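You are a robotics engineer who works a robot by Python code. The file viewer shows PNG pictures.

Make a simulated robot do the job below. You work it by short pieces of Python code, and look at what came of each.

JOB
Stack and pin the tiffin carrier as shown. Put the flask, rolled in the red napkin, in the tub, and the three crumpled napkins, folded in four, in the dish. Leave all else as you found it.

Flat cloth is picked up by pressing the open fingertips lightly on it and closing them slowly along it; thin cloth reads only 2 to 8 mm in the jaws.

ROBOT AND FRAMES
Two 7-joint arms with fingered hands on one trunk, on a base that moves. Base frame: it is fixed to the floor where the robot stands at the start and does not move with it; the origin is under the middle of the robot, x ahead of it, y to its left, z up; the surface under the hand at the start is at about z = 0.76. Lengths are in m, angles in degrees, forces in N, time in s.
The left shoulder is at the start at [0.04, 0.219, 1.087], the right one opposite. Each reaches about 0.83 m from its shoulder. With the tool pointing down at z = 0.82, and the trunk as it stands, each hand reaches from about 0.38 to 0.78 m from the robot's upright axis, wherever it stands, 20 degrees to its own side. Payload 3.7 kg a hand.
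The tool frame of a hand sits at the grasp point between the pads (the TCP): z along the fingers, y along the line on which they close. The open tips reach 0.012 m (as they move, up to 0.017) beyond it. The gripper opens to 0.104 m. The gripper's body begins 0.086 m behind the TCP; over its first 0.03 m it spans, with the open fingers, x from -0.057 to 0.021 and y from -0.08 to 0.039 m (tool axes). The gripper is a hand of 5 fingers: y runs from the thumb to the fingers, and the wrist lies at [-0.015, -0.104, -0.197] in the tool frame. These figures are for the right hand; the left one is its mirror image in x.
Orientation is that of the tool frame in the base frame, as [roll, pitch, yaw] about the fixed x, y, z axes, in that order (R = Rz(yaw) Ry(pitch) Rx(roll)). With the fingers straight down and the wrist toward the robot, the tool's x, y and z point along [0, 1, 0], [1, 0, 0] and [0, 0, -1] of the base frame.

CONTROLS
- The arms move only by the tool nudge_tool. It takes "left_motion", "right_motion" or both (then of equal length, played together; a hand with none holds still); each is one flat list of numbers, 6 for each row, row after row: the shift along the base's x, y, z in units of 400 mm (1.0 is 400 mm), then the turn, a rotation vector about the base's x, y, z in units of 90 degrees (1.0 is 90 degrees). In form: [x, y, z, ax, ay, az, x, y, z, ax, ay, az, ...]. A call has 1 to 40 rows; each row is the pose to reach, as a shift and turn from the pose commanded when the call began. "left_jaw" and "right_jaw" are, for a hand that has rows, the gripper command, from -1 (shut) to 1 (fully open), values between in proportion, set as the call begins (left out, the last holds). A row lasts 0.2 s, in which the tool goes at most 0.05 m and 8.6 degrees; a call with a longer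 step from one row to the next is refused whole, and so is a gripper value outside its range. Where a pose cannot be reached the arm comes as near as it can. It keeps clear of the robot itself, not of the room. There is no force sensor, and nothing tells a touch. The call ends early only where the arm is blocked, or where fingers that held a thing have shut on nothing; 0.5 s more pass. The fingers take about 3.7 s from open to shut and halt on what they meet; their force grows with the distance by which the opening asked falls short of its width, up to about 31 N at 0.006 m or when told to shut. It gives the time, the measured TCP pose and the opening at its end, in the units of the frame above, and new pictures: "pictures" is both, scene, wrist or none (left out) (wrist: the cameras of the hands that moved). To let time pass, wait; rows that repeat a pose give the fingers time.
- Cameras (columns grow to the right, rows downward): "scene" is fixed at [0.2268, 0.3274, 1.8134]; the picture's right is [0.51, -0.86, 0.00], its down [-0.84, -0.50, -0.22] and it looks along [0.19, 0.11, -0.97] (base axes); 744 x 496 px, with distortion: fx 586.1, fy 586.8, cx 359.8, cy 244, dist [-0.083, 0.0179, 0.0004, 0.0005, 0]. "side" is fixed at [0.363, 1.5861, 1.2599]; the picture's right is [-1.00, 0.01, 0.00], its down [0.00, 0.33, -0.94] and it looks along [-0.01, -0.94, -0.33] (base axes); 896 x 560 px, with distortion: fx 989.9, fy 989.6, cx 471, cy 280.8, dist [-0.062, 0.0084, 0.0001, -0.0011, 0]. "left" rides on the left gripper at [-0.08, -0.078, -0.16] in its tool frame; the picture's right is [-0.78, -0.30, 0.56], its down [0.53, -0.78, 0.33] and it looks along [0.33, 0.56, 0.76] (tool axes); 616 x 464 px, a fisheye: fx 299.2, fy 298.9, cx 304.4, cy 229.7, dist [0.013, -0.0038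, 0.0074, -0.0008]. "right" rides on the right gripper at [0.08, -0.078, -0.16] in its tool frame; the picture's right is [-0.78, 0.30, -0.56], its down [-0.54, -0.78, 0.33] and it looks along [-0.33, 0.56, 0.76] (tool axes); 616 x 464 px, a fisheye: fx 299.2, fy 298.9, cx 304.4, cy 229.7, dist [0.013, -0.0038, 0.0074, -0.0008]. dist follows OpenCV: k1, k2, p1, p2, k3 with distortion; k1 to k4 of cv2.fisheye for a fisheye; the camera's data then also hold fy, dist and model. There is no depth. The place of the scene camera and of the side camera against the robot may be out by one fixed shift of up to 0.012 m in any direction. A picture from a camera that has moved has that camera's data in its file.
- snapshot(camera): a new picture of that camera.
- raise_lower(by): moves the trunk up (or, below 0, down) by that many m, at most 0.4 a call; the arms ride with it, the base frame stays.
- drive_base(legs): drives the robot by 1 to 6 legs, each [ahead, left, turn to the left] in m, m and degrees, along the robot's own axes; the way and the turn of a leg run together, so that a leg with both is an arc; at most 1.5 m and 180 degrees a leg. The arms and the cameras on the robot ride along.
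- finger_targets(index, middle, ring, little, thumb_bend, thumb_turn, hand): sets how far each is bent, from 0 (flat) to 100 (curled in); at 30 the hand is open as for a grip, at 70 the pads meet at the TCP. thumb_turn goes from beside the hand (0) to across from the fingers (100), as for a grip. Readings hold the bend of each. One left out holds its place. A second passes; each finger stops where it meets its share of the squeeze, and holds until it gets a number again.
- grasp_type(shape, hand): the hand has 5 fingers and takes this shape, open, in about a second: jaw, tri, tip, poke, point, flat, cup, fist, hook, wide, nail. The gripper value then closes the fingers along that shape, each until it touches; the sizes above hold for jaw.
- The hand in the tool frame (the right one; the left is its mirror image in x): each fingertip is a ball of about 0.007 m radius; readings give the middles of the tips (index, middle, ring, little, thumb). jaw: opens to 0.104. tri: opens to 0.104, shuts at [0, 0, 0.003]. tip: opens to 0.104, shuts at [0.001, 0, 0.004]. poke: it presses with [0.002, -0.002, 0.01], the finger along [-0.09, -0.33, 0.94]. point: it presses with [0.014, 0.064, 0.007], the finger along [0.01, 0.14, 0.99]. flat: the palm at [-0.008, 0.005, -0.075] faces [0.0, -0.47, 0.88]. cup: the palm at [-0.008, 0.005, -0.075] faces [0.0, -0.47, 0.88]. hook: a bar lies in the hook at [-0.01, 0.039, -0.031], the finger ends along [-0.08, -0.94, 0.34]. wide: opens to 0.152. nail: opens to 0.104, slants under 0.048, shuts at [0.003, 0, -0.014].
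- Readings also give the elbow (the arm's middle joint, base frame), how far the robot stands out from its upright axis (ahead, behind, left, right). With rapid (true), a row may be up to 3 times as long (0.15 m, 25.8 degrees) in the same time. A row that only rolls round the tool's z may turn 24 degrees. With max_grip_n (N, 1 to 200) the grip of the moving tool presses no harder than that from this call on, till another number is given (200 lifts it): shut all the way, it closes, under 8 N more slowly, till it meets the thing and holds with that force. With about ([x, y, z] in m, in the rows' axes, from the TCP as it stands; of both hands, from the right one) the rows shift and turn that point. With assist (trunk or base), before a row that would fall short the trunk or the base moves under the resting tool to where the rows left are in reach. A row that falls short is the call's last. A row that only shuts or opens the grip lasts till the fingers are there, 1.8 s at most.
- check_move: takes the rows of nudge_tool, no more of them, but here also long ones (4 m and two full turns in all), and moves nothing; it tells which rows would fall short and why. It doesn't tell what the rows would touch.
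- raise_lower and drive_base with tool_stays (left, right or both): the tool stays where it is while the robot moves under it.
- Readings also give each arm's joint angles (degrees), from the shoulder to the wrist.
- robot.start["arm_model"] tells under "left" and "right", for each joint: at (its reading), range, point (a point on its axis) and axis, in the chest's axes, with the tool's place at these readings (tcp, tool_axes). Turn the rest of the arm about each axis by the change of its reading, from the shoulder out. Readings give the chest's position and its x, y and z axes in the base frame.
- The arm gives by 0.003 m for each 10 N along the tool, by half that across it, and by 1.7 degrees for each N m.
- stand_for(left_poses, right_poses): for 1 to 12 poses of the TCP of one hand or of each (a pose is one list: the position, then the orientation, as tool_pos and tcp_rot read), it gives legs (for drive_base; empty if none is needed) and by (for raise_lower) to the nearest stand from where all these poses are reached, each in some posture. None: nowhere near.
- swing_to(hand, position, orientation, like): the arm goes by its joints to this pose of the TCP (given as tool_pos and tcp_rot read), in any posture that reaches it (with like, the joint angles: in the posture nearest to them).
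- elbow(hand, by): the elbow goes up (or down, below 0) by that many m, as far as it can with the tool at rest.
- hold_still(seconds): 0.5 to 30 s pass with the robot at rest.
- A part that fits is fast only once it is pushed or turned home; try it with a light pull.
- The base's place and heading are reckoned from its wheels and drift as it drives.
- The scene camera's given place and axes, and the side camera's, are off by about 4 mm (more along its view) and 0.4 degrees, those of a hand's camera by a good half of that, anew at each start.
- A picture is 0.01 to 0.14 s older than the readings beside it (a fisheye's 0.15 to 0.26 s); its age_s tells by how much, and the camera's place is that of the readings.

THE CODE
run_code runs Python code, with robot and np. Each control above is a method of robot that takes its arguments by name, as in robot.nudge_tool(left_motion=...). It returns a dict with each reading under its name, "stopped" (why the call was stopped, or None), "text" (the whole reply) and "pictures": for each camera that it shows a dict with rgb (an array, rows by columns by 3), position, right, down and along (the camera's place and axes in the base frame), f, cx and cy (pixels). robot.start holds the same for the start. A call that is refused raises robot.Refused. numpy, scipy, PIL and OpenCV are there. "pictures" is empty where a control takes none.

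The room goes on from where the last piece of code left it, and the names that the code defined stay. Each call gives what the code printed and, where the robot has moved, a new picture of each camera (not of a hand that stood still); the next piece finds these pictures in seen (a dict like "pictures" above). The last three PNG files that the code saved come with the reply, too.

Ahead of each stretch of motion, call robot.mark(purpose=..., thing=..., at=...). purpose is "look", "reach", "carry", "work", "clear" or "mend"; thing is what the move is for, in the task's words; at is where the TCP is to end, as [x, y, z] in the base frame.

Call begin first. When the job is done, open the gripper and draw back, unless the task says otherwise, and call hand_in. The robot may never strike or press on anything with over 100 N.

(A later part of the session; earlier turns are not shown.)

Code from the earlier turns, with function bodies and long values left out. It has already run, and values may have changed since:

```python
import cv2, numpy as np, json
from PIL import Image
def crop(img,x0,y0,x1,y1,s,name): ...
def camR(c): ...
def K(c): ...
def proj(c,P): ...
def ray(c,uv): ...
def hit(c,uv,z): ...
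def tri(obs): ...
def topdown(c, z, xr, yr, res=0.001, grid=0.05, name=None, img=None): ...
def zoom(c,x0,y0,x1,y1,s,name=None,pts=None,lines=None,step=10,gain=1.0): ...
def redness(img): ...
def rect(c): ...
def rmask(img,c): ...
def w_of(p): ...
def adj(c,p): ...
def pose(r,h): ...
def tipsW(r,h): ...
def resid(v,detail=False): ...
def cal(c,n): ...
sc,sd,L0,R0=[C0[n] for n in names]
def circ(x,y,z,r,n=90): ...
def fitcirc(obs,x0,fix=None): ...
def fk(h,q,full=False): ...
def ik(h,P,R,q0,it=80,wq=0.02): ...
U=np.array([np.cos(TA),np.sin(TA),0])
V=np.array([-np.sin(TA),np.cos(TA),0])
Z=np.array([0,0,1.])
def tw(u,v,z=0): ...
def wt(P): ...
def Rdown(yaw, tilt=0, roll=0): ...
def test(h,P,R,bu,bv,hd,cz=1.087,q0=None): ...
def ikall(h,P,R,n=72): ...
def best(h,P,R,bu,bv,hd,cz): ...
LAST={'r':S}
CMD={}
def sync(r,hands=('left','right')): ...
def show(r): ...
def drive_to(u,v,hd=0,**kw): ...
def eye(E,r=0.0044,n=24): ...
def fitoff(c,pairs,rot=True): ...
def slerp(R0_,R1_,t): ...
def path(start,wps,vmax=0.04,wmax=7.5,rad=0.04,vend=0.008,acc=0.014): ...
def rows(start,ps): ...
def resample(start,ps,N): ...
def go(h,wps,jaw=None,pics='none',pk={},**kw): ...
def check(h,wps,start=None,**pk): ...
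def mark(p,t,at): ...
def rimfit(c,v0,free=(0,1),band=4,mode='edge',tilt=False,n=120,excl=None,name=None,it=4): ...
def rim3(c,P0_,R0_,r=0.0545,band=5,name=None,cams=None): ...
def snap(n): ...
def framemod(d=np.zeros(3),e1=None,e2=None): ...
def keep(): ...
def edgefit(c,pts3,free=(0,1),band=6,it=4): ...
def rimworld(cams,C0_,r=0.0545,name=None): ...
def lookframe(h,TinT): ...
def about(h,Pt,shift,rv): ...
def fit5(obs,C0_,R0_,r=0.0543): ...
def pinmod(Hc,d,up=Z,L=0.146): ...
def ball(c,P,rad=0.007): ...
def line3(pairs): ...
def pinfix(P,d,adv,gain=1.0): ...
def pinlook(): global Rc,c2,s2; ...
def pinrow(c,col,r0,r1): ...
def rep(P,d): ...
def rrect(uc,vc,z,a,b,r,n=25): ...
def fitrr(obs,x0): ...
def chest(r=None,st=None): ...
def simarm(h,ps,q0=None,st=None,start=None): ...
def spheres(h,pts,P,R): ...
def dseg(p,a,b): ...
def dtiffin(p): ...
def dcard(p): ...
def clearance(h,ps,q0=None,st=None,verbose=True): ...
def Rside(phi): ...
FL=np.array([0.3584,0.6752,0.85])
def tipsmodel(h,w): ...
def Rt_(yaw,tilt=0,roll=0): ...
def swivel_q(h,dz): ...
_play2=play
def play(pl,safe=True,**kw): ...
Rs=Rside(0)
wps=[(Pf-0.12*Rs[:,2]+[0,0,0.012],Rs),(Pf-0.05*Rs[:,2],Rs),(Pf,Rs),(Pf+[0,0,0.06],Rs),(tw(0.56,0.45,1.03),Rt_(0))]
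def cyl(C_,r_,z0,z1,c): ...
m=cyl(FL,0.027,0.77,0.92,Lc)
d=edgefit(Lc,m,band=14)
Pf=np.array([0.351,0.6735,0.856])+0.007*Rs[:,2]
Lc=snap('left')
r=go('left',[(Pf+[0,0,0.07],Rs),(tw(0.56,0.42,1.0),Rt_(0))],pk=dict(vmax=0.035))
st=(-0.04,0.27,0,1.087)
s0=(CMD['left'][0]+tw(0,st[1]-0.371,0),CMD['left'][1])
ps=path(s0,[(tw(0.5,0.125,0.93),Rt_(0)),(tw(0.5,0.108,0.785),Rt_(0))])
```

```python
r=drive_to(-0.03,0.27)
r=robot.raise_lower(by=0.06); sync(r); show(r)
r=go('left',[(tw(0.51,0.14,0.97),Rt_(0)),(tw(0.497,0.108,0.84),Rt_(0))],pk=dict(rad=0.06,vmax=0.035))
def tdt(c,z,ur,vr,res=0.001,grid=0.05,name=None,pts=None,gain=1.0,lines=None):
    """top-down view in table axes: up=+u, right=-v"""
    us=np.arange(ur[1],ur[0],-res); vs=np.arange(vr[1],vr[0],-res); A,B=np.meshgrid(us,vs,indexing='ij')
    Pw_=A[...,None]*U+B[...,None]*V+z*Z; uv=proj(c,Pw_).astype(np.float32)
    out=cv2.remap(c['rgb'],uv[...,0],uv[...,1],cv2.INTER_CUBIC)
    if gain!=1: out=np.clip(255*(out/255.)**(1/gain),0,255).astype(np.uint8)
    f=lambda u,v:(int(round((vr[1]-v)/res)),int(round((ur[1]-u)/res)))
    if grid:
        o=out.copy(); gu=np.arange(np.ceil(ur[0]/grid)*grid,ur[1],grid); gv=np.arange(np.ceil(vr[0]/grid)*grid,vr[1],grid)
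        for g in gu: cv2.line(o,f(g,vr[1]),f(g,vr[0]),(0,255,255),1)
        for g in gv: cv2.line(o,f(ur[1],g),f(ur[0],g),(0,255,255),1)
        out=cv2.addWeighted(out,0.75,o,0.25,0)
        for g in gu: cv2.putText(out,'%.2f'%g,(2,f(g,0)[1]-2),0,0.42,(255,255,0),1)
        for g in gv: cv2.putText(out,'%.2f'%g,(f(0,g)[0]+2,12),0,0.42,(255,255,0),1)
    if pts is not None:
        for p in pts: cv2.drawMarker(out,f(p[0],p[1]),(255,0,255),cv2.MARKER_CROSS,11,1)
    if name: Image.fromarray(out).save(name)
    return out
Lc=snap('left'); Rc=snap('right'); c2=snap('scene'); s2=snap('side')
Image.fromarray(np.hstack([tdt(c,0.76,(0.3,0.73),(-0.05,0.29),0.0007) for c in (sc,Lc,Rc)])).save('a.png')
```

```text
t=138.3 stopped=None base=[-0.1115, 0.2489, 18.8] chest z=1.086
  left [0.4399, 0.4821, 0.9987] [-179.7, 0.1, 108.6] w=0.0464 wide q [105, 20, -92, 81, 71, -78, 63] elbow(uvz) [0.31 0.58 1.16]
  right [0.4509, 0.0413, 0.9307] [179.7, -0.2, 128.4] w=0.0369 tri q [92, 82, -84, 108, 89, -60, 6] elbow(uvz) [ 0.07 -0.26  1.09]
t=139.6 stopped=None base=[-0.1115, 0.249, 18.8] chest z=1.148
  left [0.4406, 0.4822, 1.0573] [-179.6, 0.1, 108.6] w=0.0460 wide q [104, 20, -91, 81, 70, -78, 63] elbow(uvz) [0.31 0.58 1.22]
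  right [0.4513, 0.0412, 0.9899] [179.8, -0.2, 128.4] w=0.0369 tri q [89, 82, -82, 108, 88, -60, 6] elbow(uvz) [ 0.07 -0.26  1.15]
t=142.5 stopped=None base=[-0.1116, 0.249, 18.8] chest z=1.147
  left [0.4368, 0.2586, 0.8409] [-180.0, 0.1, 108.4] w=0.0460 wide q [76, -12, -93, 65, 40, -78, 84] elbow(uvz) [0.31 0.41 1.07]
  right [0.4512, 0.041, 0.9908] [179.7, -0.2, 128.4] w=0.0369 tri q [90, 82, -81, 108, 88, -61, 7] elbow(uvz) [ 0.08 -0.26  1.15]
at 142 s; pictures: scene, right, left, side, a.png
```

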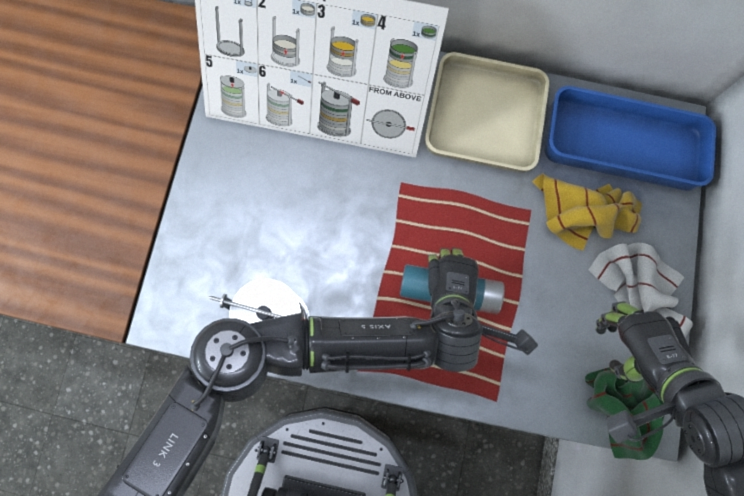

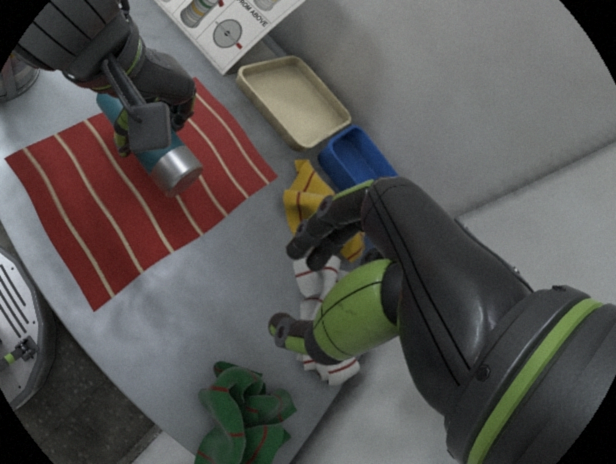

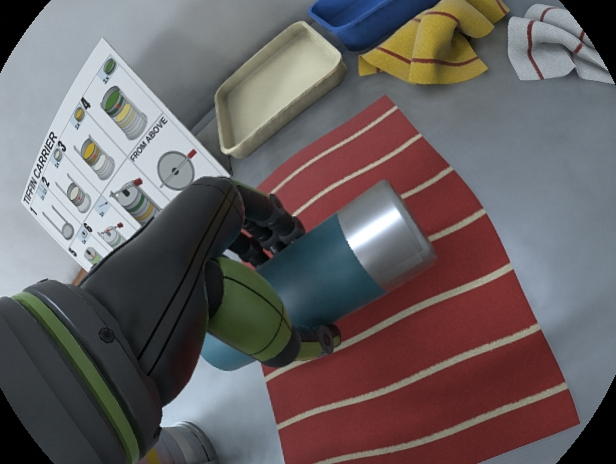

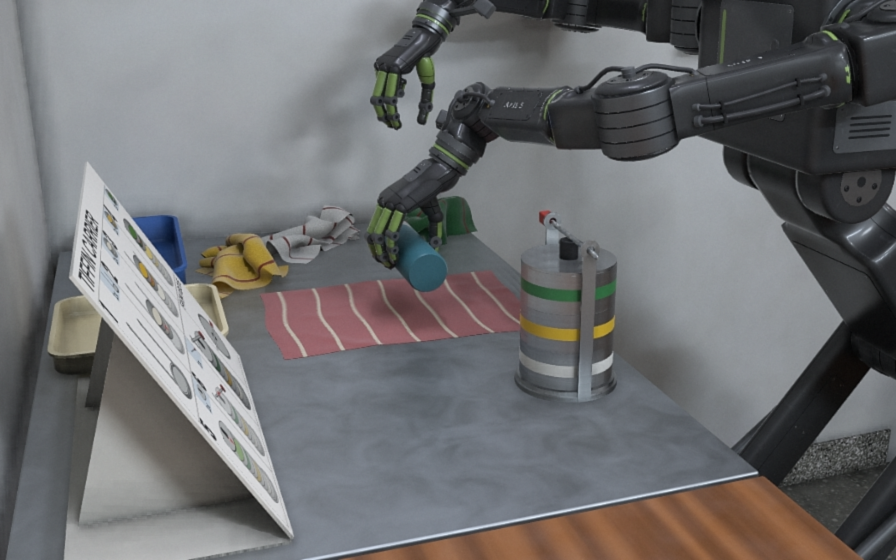

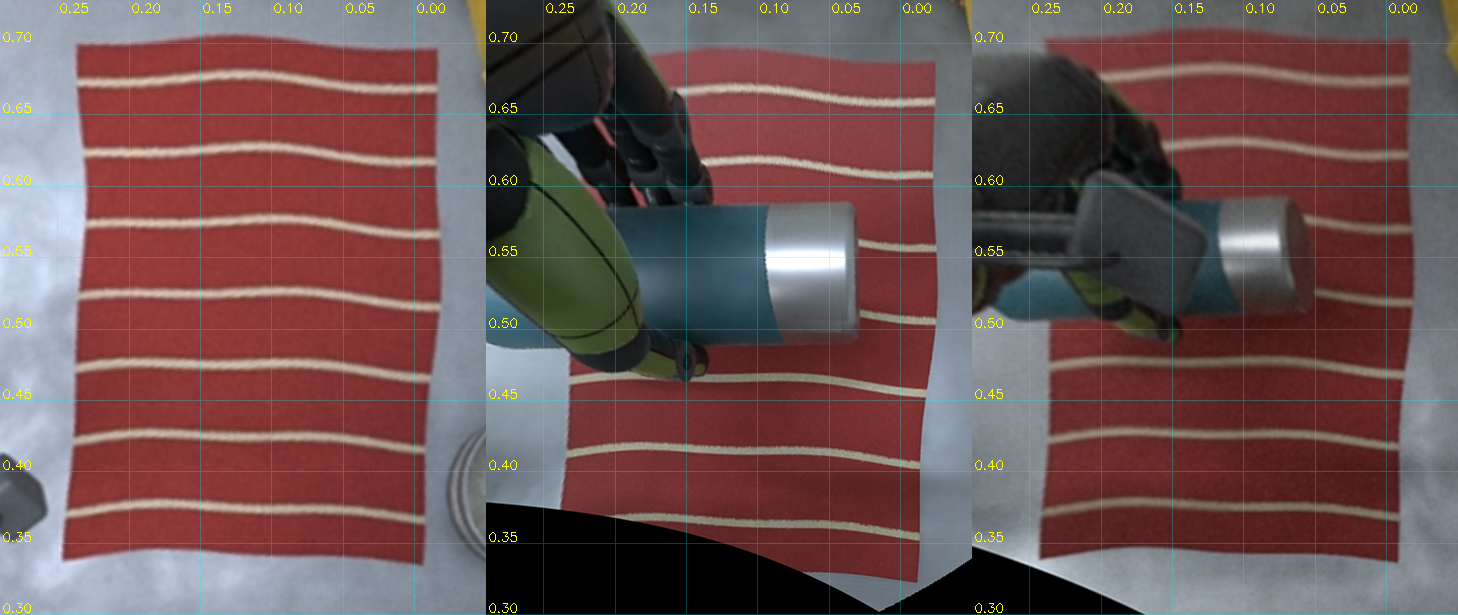

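```python
Pb,e=tri([(s2,(428.3,272.8)),(c2,(402,281.5))]); print('bottom end',wt(Pb),e)
Pc=hit(c2,(502.5,297.5),Pb[2]); print('cap end',wt(Pc))
Fc=(Pb+Pc)/2; dlt=tw(0.499,0.113,0.7875)-Fc; print('move',wt(dlt))
P=CMD['left'][0]+dlt
r=go('left',[(P+[0,0,0.02],None,0.02),(P+[0,0,-0.001],None,0.006)],pk=dict(vend=0.003)); print(P)
zoom(snap('side'),350,200,500,350,6,'b.png',gain=1.3);
```

```text
bottom end [0.4978 0.2006 0.8395] [array([0.7, 0.1]), array([ 0.3, -0.4])]
cap end [0.5046 0.0289 0.8395]
move [-0.0022 -0.0017 -0.052 ]
t=144.6 stopped=None base=[-0.1115, 0.249, 18.8] chest z=1.147
  left [0.4355, 0.2578, 0.7889] [-180.0, 0.2, 108.5] w=0.0460 wide q [69, -13, -92, 60, 34, -74, 83] elbow(uvz) [0.29 0.4  1.04]
  right [0.4511, 0.041, 0.9906] [179.7, -0.2, 128.4] w=0.0369 tri q [90, 82, -81, 108, 88, -61, 6] elbow(uvz) [ 0.08 -0.26  1.15]
[0.436 0.257 0.788]
at 145 s; pictures: scene, left, side, b.png
```

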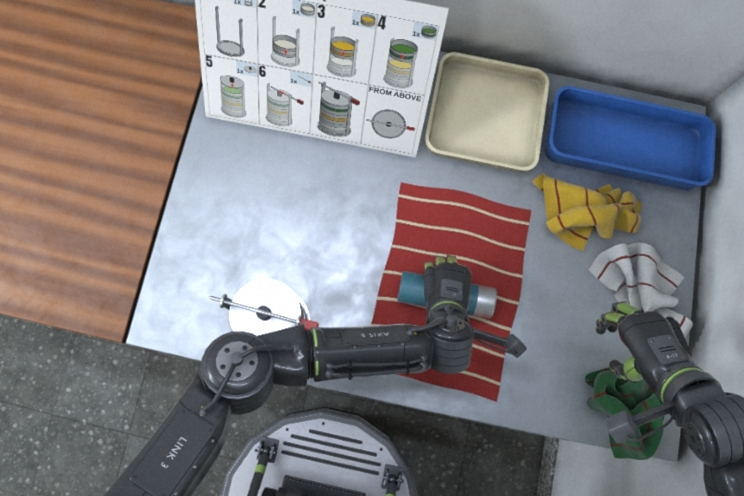

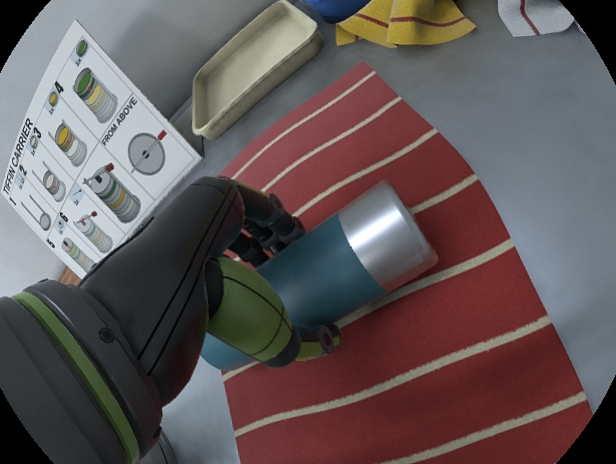

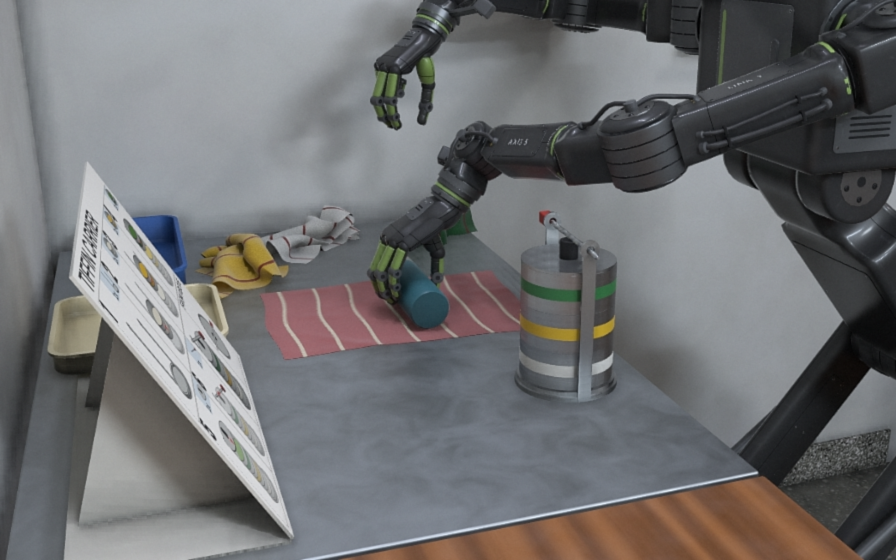

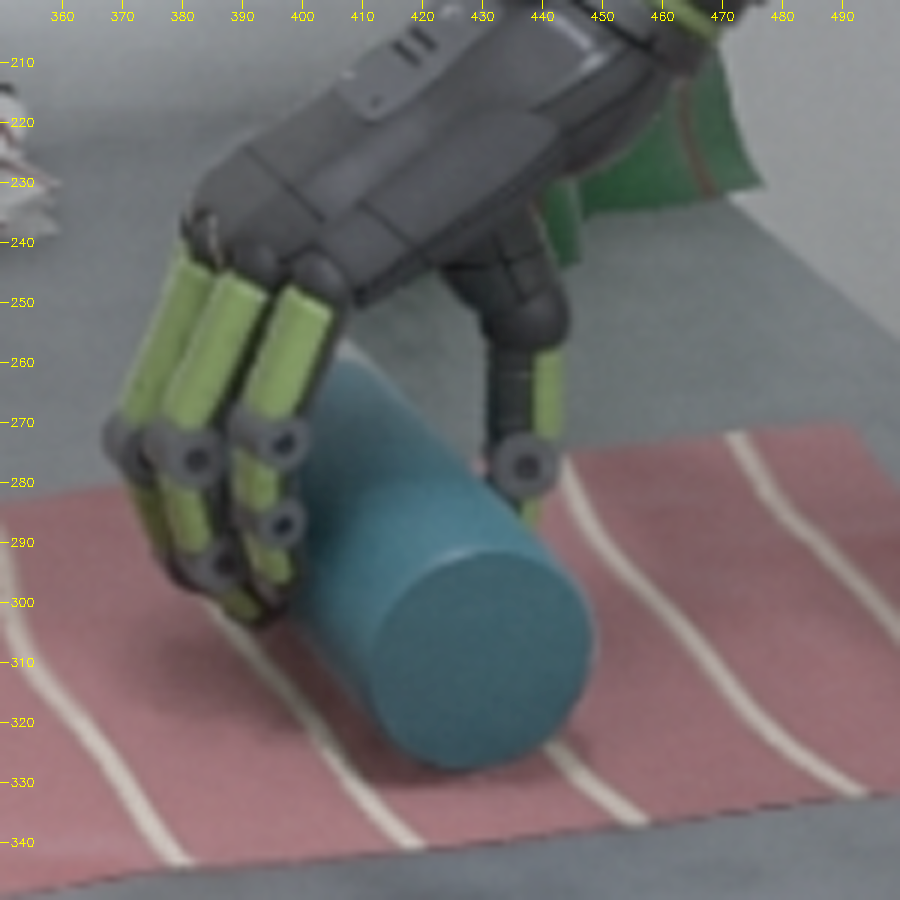

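```python
mark('clear','flask',tw(0.47,0.11,0.86))
P=CMD['left'][0]
play({'left':[(P+[0,0,0.0005*k],CMD['left'][1]) for k in (1,2,3,4)]},jaw={'left':0.0},quiet=True)
go('left',[(P+[0,0,0.07],None,0.025)],quiet=True)
r=robot.grasp_type(shape='tri',hand='left'); LAST['r']=r
OFF={'left':tw(0.010,0.009,-0.003),'right':tw(-0.003,0.002,0)}   # true minus told
RL=Rt_(-15,1.5); RR=Rt_(30,1.5)
gL=tw(0.378,0.19,0.7705); gR=tw(0.372,0.04,0.7705)
mark('reach','red napkin',gL)
pl={'left':path(CMD['left'],[(gL-OFF['left']+[0,0,0.08],RL),(gL-OFF['left']+[0,0,0.025],RL)]),
    'right':path(CMD['right'],[(gR-OFF['right']+tw(0.01,-0.03,0.11),RR),(gR-OFF['right']+[0,0,0.025],RR)])}
r=play(pl,jaw={'left':-0.23,'right':-0.23})
Lc=snap('left'); Rc=snap('right'); c2=snap('scene'); s2=snap('side')
print(r['left_fingertips'],r['right_fingertips'])
Image.fromarray(np.hstack([tdt(c,0.76,(0.3,0.73),(-0.05,0.29),0.0007) for c in (c2,Lc,Rc)])).save('a.png')
zoom(s2,400,200,560,350,6,'b.png',gain=1.3,pts=proj(s2,np.vstack([tipsW(r,'left')[[0,1,4]]+OFF['left'],tipsW(r,'right')[[0,1,4]]+OFF['right']])));
```

```text
t=151.3 stopped=None base=[-0.1116, 0.249, 18.8] chest z=1.146
  left [0.2908, 0.2885, 0.8009] [178.4, 0.3, 93.5] w=0.0407 tri q [68, 8, -99, 107, 27, -84, 90] elbow(uvz) [0.3  0.52 1.03]
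  right [0.3425, 0.1544, 0.7969] [178.4, -0.1, 138.5] w=0.0395 tri q [68, 72, -98, 124, 40, -37, 42] elbow(uvz) [ 0.12 -0.24  1.1 ]
[[-0.0085, 0.0275, 0.0038], [0.0092, 0.0266, 0.0046], [0.0241, -0.0068, -0.055], [0.0357, -0.009, -0.0617], [0.0005, -0.028, 0.0029]] [[0.0078, 0.0268, 0.0039], [-0.0093, 0.0279, 0.0051], [-0.0251, -0.0066, -0.0553], [-0.0374, -0.0088, -0.0615], [0.0004, -0.0285, 0.0019]]
at 151 s; pictures: scene, right, left, side, a.png, b.png
```

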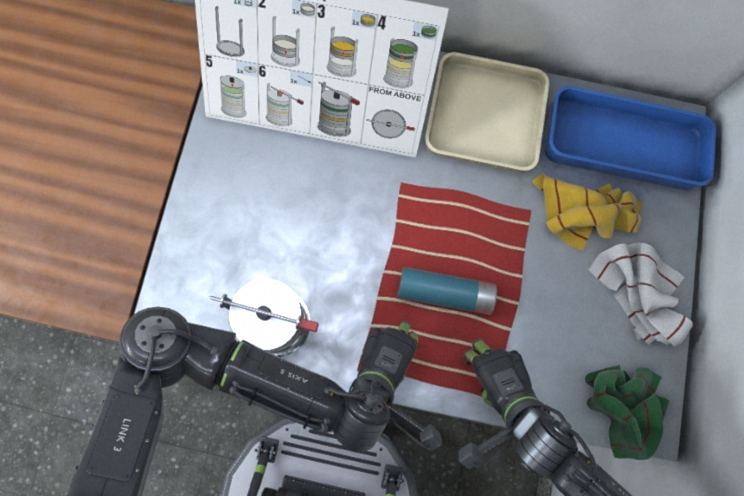

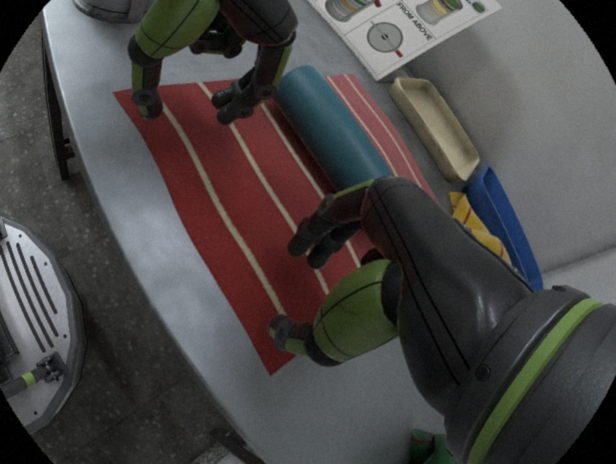

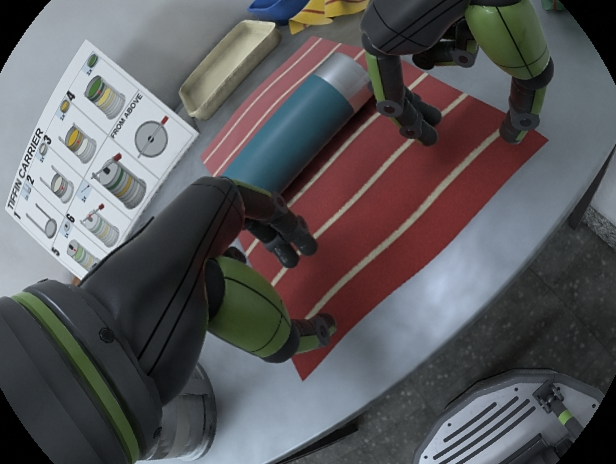

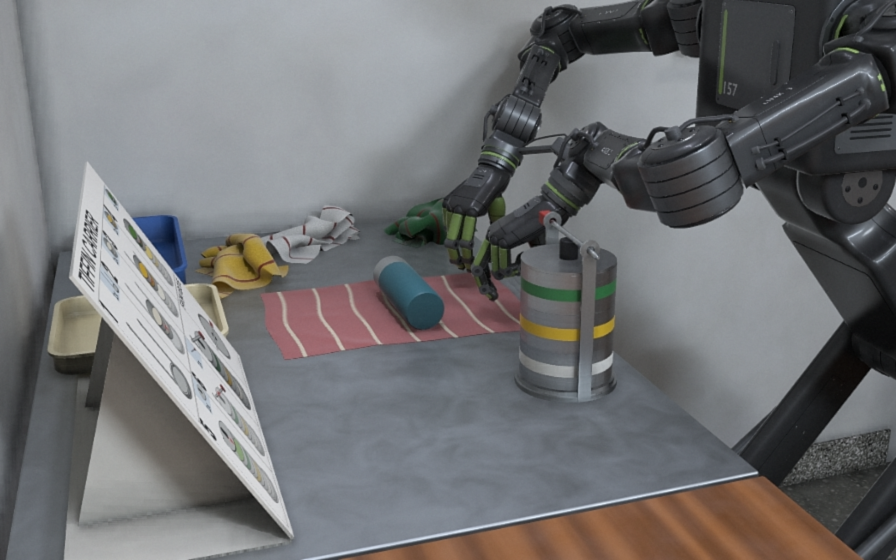

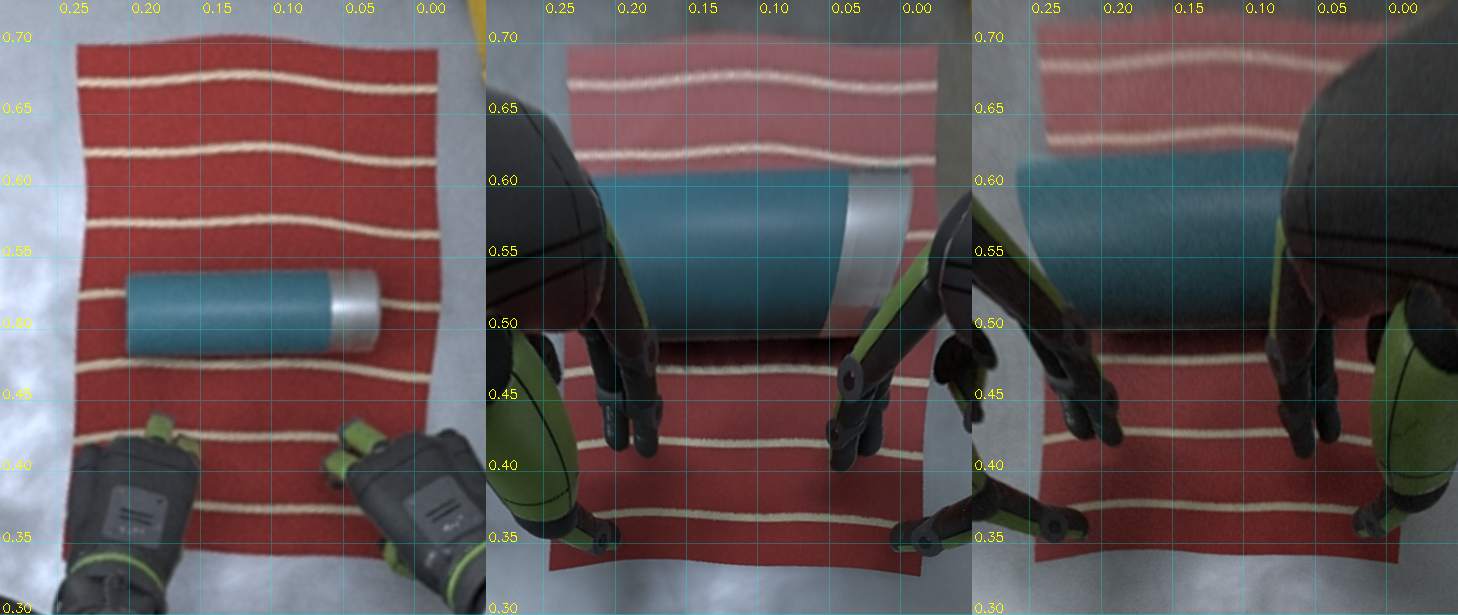

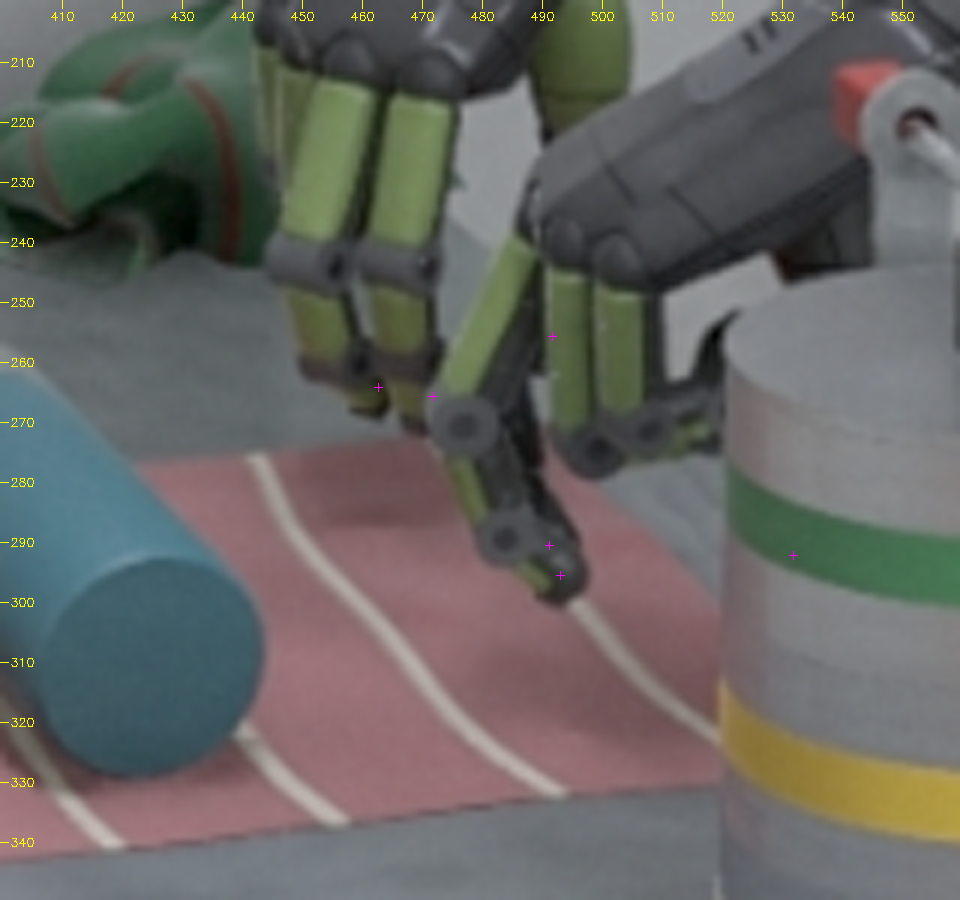

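```python
pL=gL-OFF['left']; pL[2]=0.7715; pR=gR-OFF['right']; pR[2]=0.769
r=play({'left':path(CMD['left'],[(pL,RL,0.008)],vend=0.003),'right':path(CMD['right'],[(pR,RR,0.008)],vend=0.003)})
print(r['left_fingertips'],r['right_fingertips'])
Lc=snap('left'); Rc=snap('right')
Image.fromarray(np.hstack([zoom(Lc,440,40,580,180,5,gain=1.4),zoom(Rc,90,40,270,180,5,gain=1.4)])).save('a.png')
```

```text
t=152.6 stopped=None base=[-0.1116, 0.249, 18.8] chest z=1.146
  left [0.2912, 0.2882, 0.7768] [178.4, 0.4, 93.6] w=0.0410 tri q [66, 8, -100, 104, 24, -82, 90] elbow(uvz) [0.3  0.52 1.01]
  right [0.3432, 0.1549, 0.7729] [178.4, 0.0, 138.6] w=0.0403 tri q [64, 70, -98, 120, 36, -35, 44] elbow(uvz) [ 0.12 -0.24  1.09]
[[-0.0085, 0.0275, 0.0038], [0.0092, 0.0266, 0.0046], [0.0241, -0.0068, -0.055], [0.0357, -0.009, -0.0617], [0.0011, -0.0283, 0.0027]] [[0.0078, 0.0268, 0.0039], [-0.0093, 0.0279, 0.0051], [-0.0251, -0.0066, -0.0553], [-0.0374, -0.0088, -0.0615], [-0.0013, -0.028, 0.0022]]
at 153 s; pictures: scene, right, left, side, a.png
```

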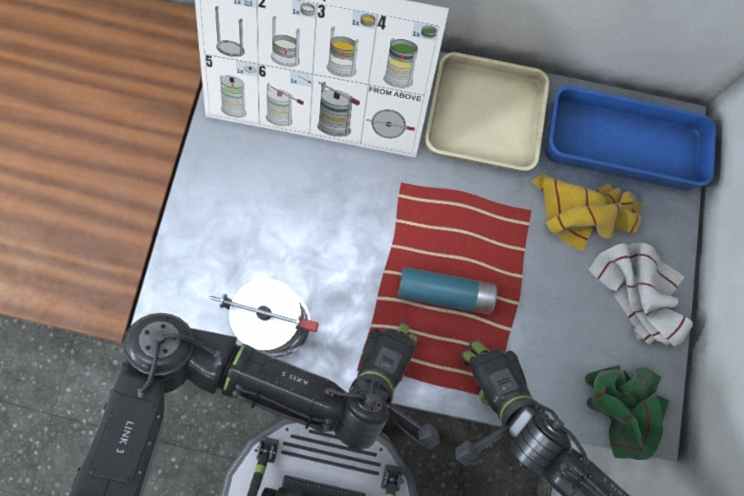

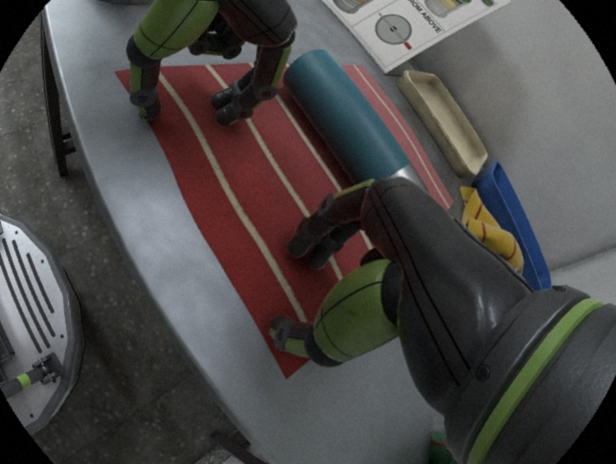

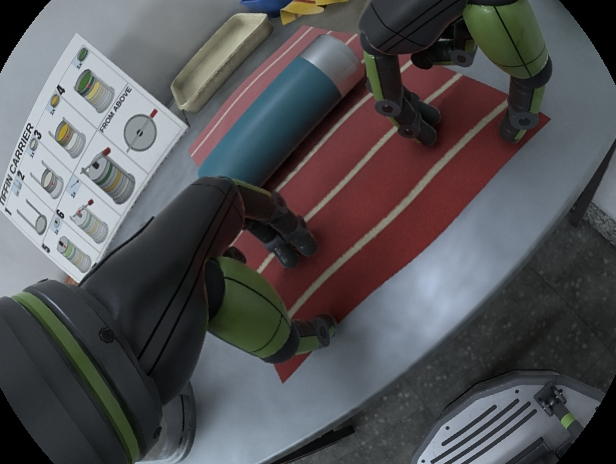

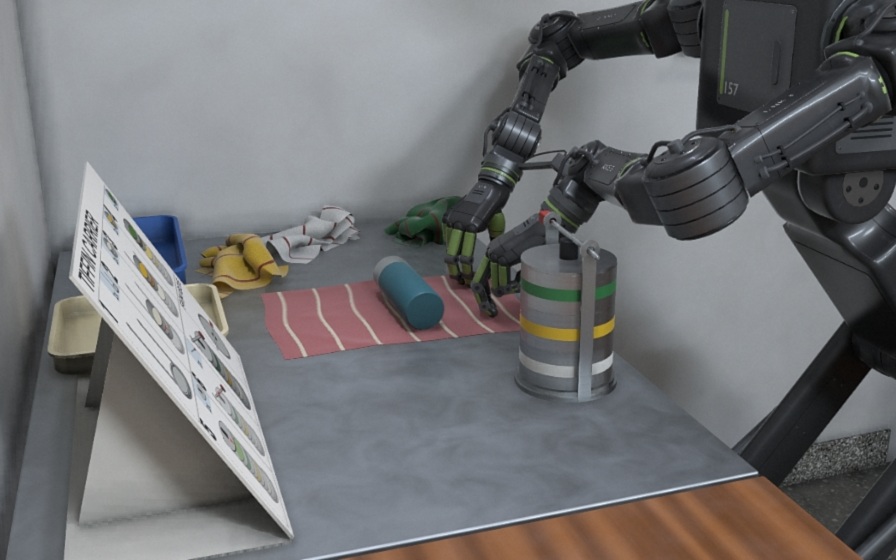

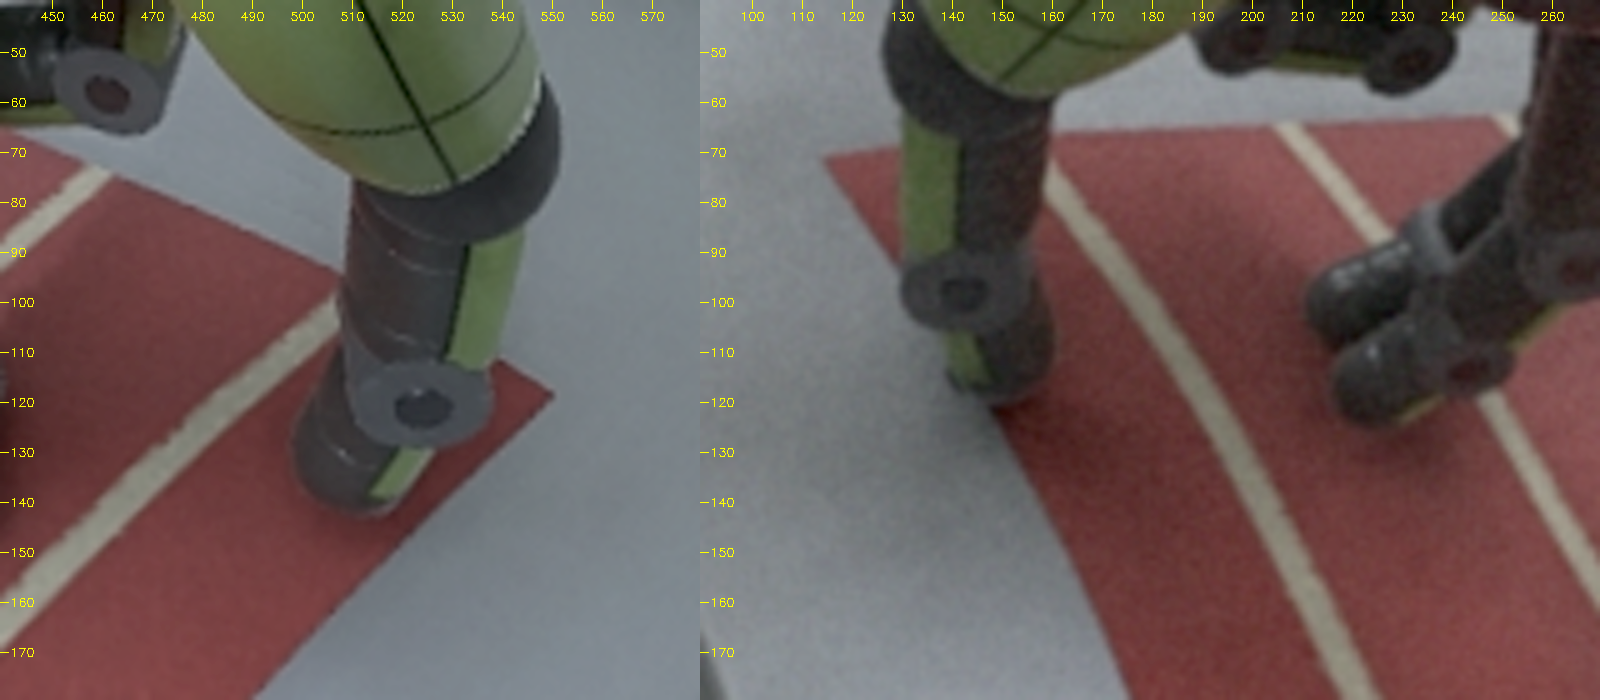

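```python
def closing(h,adv,n=7,extra=2):
    P,R=CMD[h]; y=R[:,1].copy(); y[2]=0; y/=np.linalg.norm(y)
    return [(P+y*adv*min(1,k/n),R) for k in range(1,n+1+extra)]
r=play({h:closing(h,0.016) for h in('left','right')},jaw={'left':-1,'right':-1},max_grip_n=20)
print(r['left_fingertips'],r['right_fingertips'])
Lc=snap('left'); Rc=snap('right')
Image.fromarray(np.hstack([zoom(Lc,380,30,580,200,4,gain=1.4),zoom(Rc,90,30,290,200,4,gain=1.4)])).save('a.png')
```

```text
t=154.9 stopped=None base=[-0.1115, 0.249, 18.8] chest z=1.146
  left [0.3072, 0.289, 0.7766] [178.3, 0.4, 93.5] w=0.0000 tri q [66, 7, -99, 101, 25, -80, 89] elbow(uvz) [0.3  0.51 1.01]
  right [0.3538, 0.1674, 0.773] [178.3, 0.0, 138.6] w=0.0000 tri q [64, 68, -97, 118, 37, -36, 44] elbow(uvz) [ 0.14 -0.23  1.09]
[[-0.0107, -0.0011, 0.0027], [0.0082, -0.0001, 0.0042], [0.0248, -0.0066, -0.0585], [0.0362, -0.0076, -0.0638], [-0.001, -0.002, 0.0032]] [[0.0076, -0.0028, 0.0018], [-0.0093, 0.0008, 0.0053], [-0.0251, -0.0071, -0.0565], [-0.0361, -0.0079, -0.0631], [-0.0001, -0.0085, 0.0026]]
at 155 s; pictures: scene, right, left, side, a.png
```

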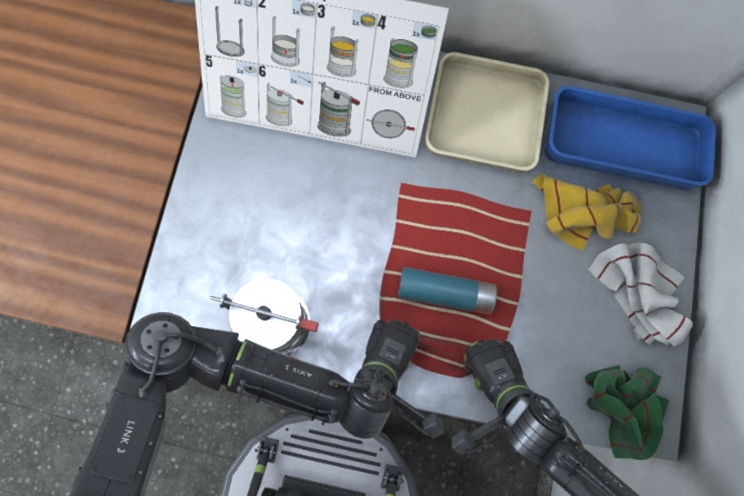

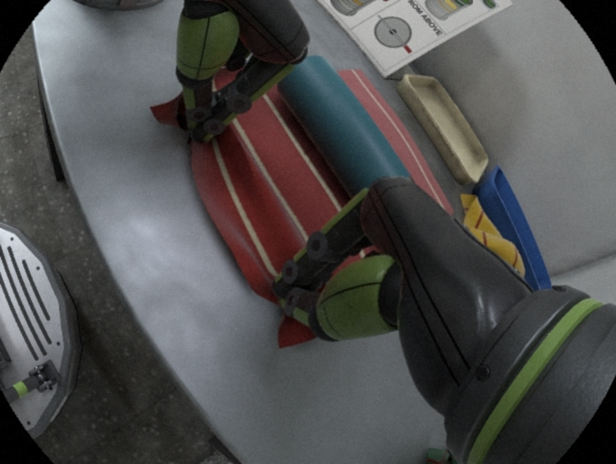

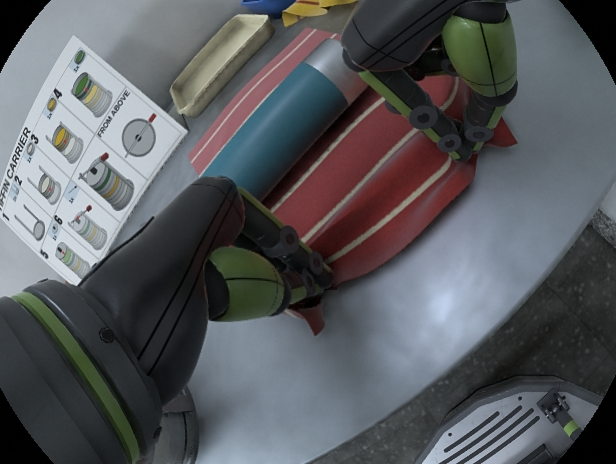

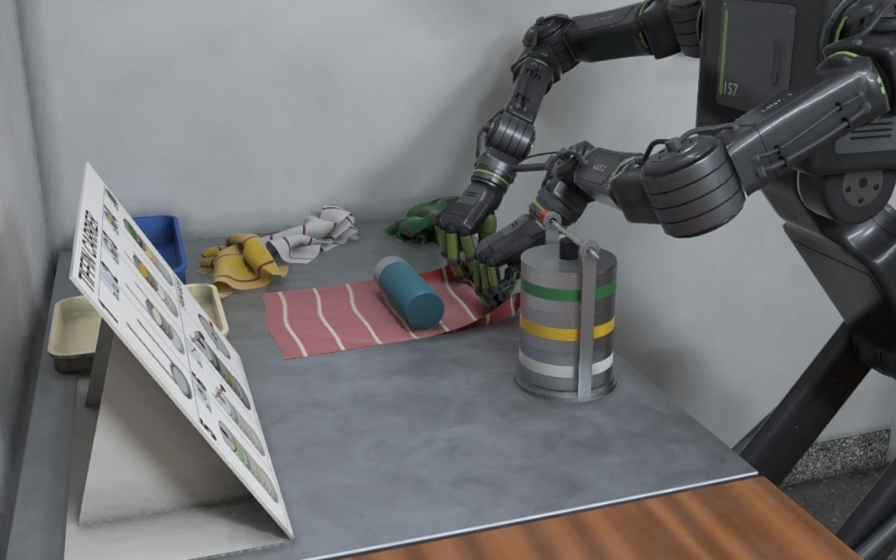

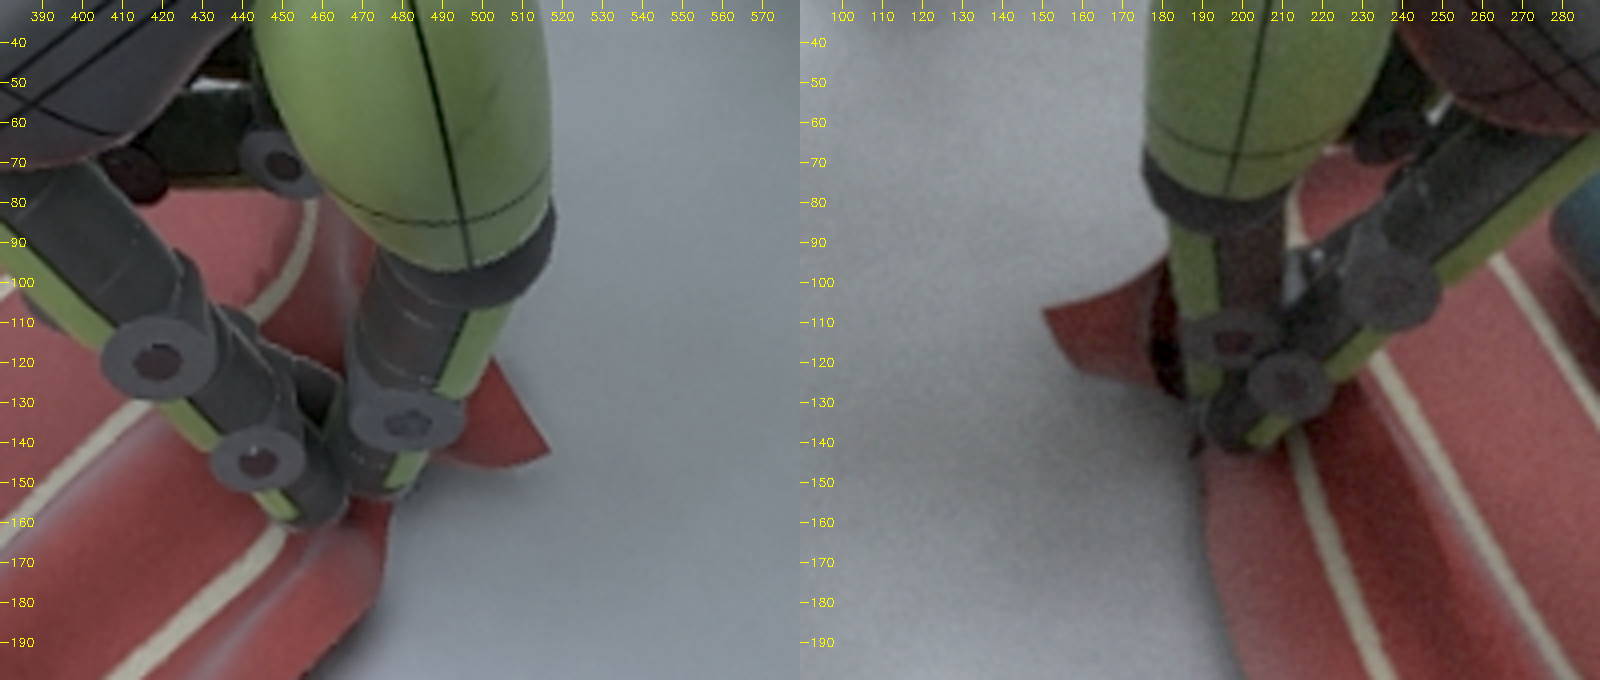

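```python
mark('work','red napkin',tw(0.54,0.115,0.825))
r=play({h:path(CMD[h],[(CMD[h][0]+tw(0.002,0,0.025),None,0.008)]) for h in('left','right')})
print(r['left_fingertips'],r['right_fingertips'])
Lc=snap('left'); Rc=snap('right')
Image.fromarray(np.hstack([zoom(Lc,380,30,580,220,4,gain=1.4),zoom(Rc,90,30,290,220,4,gain=1.4)])).save('a.png')
```

```text
t=156.7 stopped=None base=[-0.1116, 0.249, 18.8] chest z=1.147
  left [0.3093, 0.2908, 0.7987] [178.4, 0.2, 93.5] w=0.0000 tri q [69, 8, -98, 103, 28, -82, 88] elbow(uvz) [0.3  0.51 1.03]
  right [0.3555, 0.1671, 0.7955] [178.4, -0.1, 138.5] w=0.0000 tri q [67, 69, -97, 121, 42, -38, 42] elbow(uvz) [ 0.13 -0.24  1.09]
[[-0.01, 0.0044, 0.0046], [0.0086, 0.0018, 0.0032], [0.0244, -0.0053, -0.0623], [0.0358, -0.0075, -0.0678], [-0.001, -0.002, 0.0032]] [[0.0087, -0.005, 0.0016], [-0.0069, 0.0007, 0.004], [-0.0247, -0.0046, -0.0656], [-0.0369, -0.0041, -0.0695], [0.0, -0.0076, 0.0028]]
at 157 s; pictures: scene, right, left, side, a.png
```

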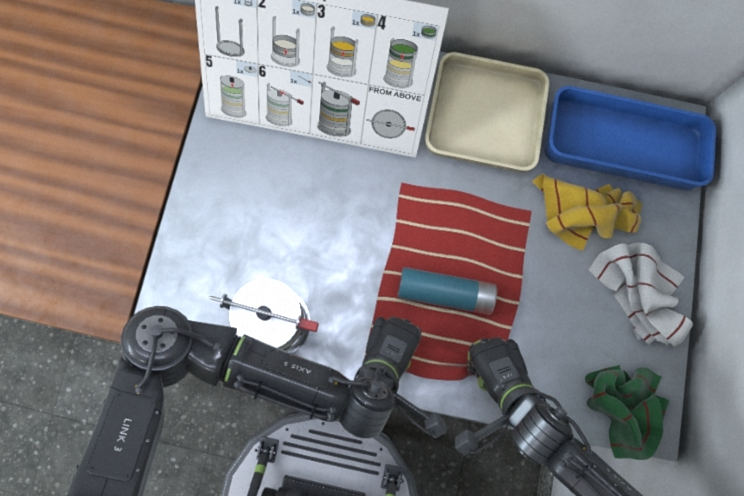

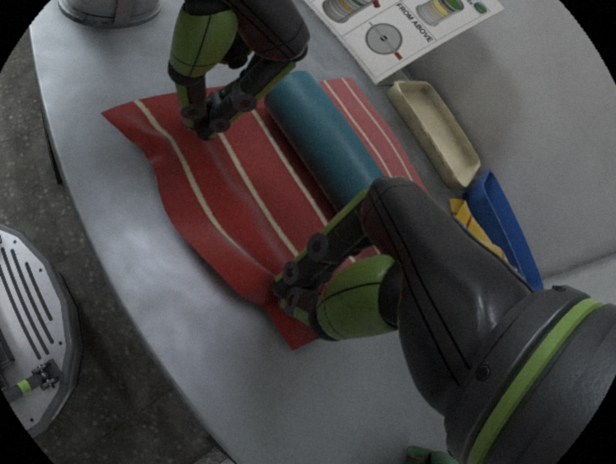

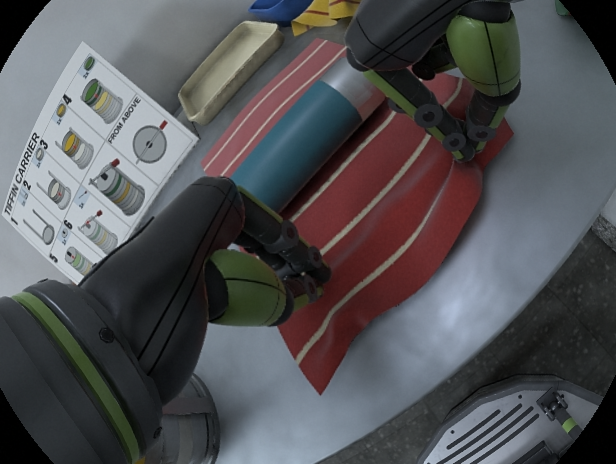

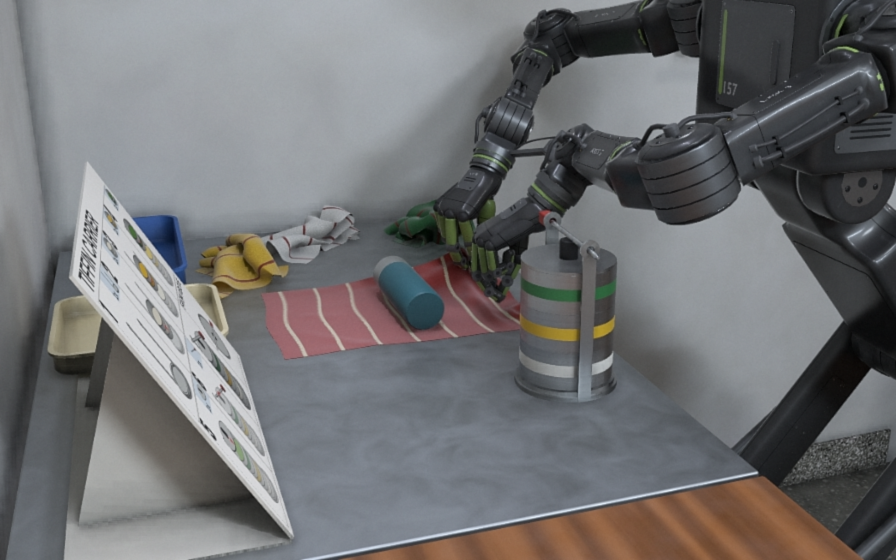

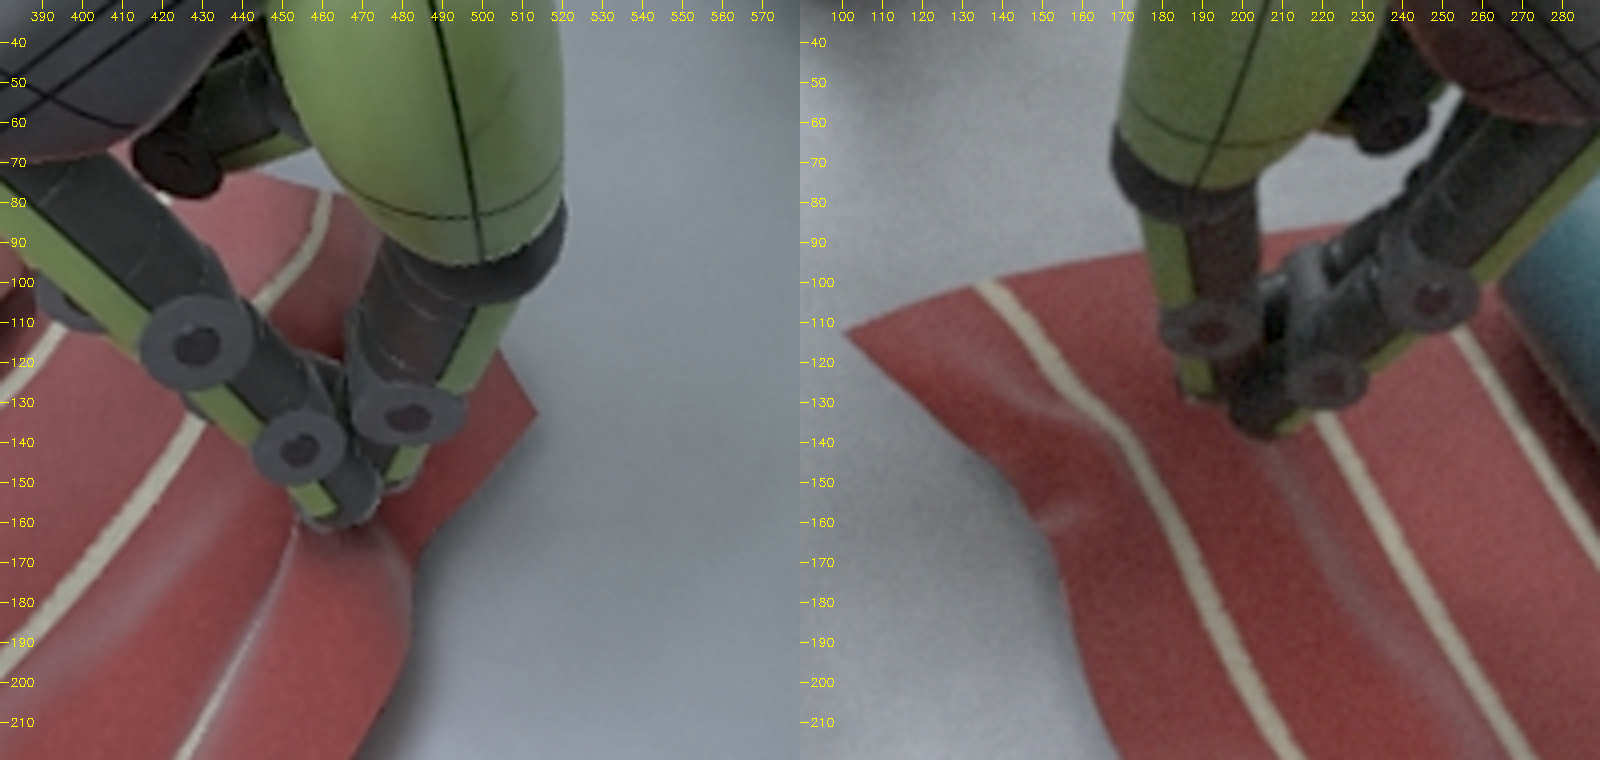

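```python
c=snap('scene'); s=snap('side'); cl=snap('left'); cr=snap('right')
tdt(c,0.76,(0.25,1.0),(-0.4,0.45),0.001,0.05,'a.png')
from PIL import Image
Image.fromarray(np.hstack([cl['rgb'],cr['rgb']])).save('b.png')
Image.fromarray(s['rgb']).save('c.png')
show(LAST['r'])
```

```text
t=156.7 stopped=None base=[-0.1116, 0.249, 18.8] chest z=1.147
  left [0.3093, 0.2908, 0.7987] [178.4, 0.2, 93.5] w=0.0000 tri q [69, 8, -98, 103, 28, -82, 88] elbow(uvz) [0.3  0.51 1.03]
  right [0.3555, 0.1671, 0.7955] [178.4, -0.1, 138.5] w=0.0000 tri q [67, 69, -97, 121, 42, -38, 42] elbow(uvz) [ 0.13 -0.24  1.09]
at 157 s; pictures: a.png, b.png, c.png
```

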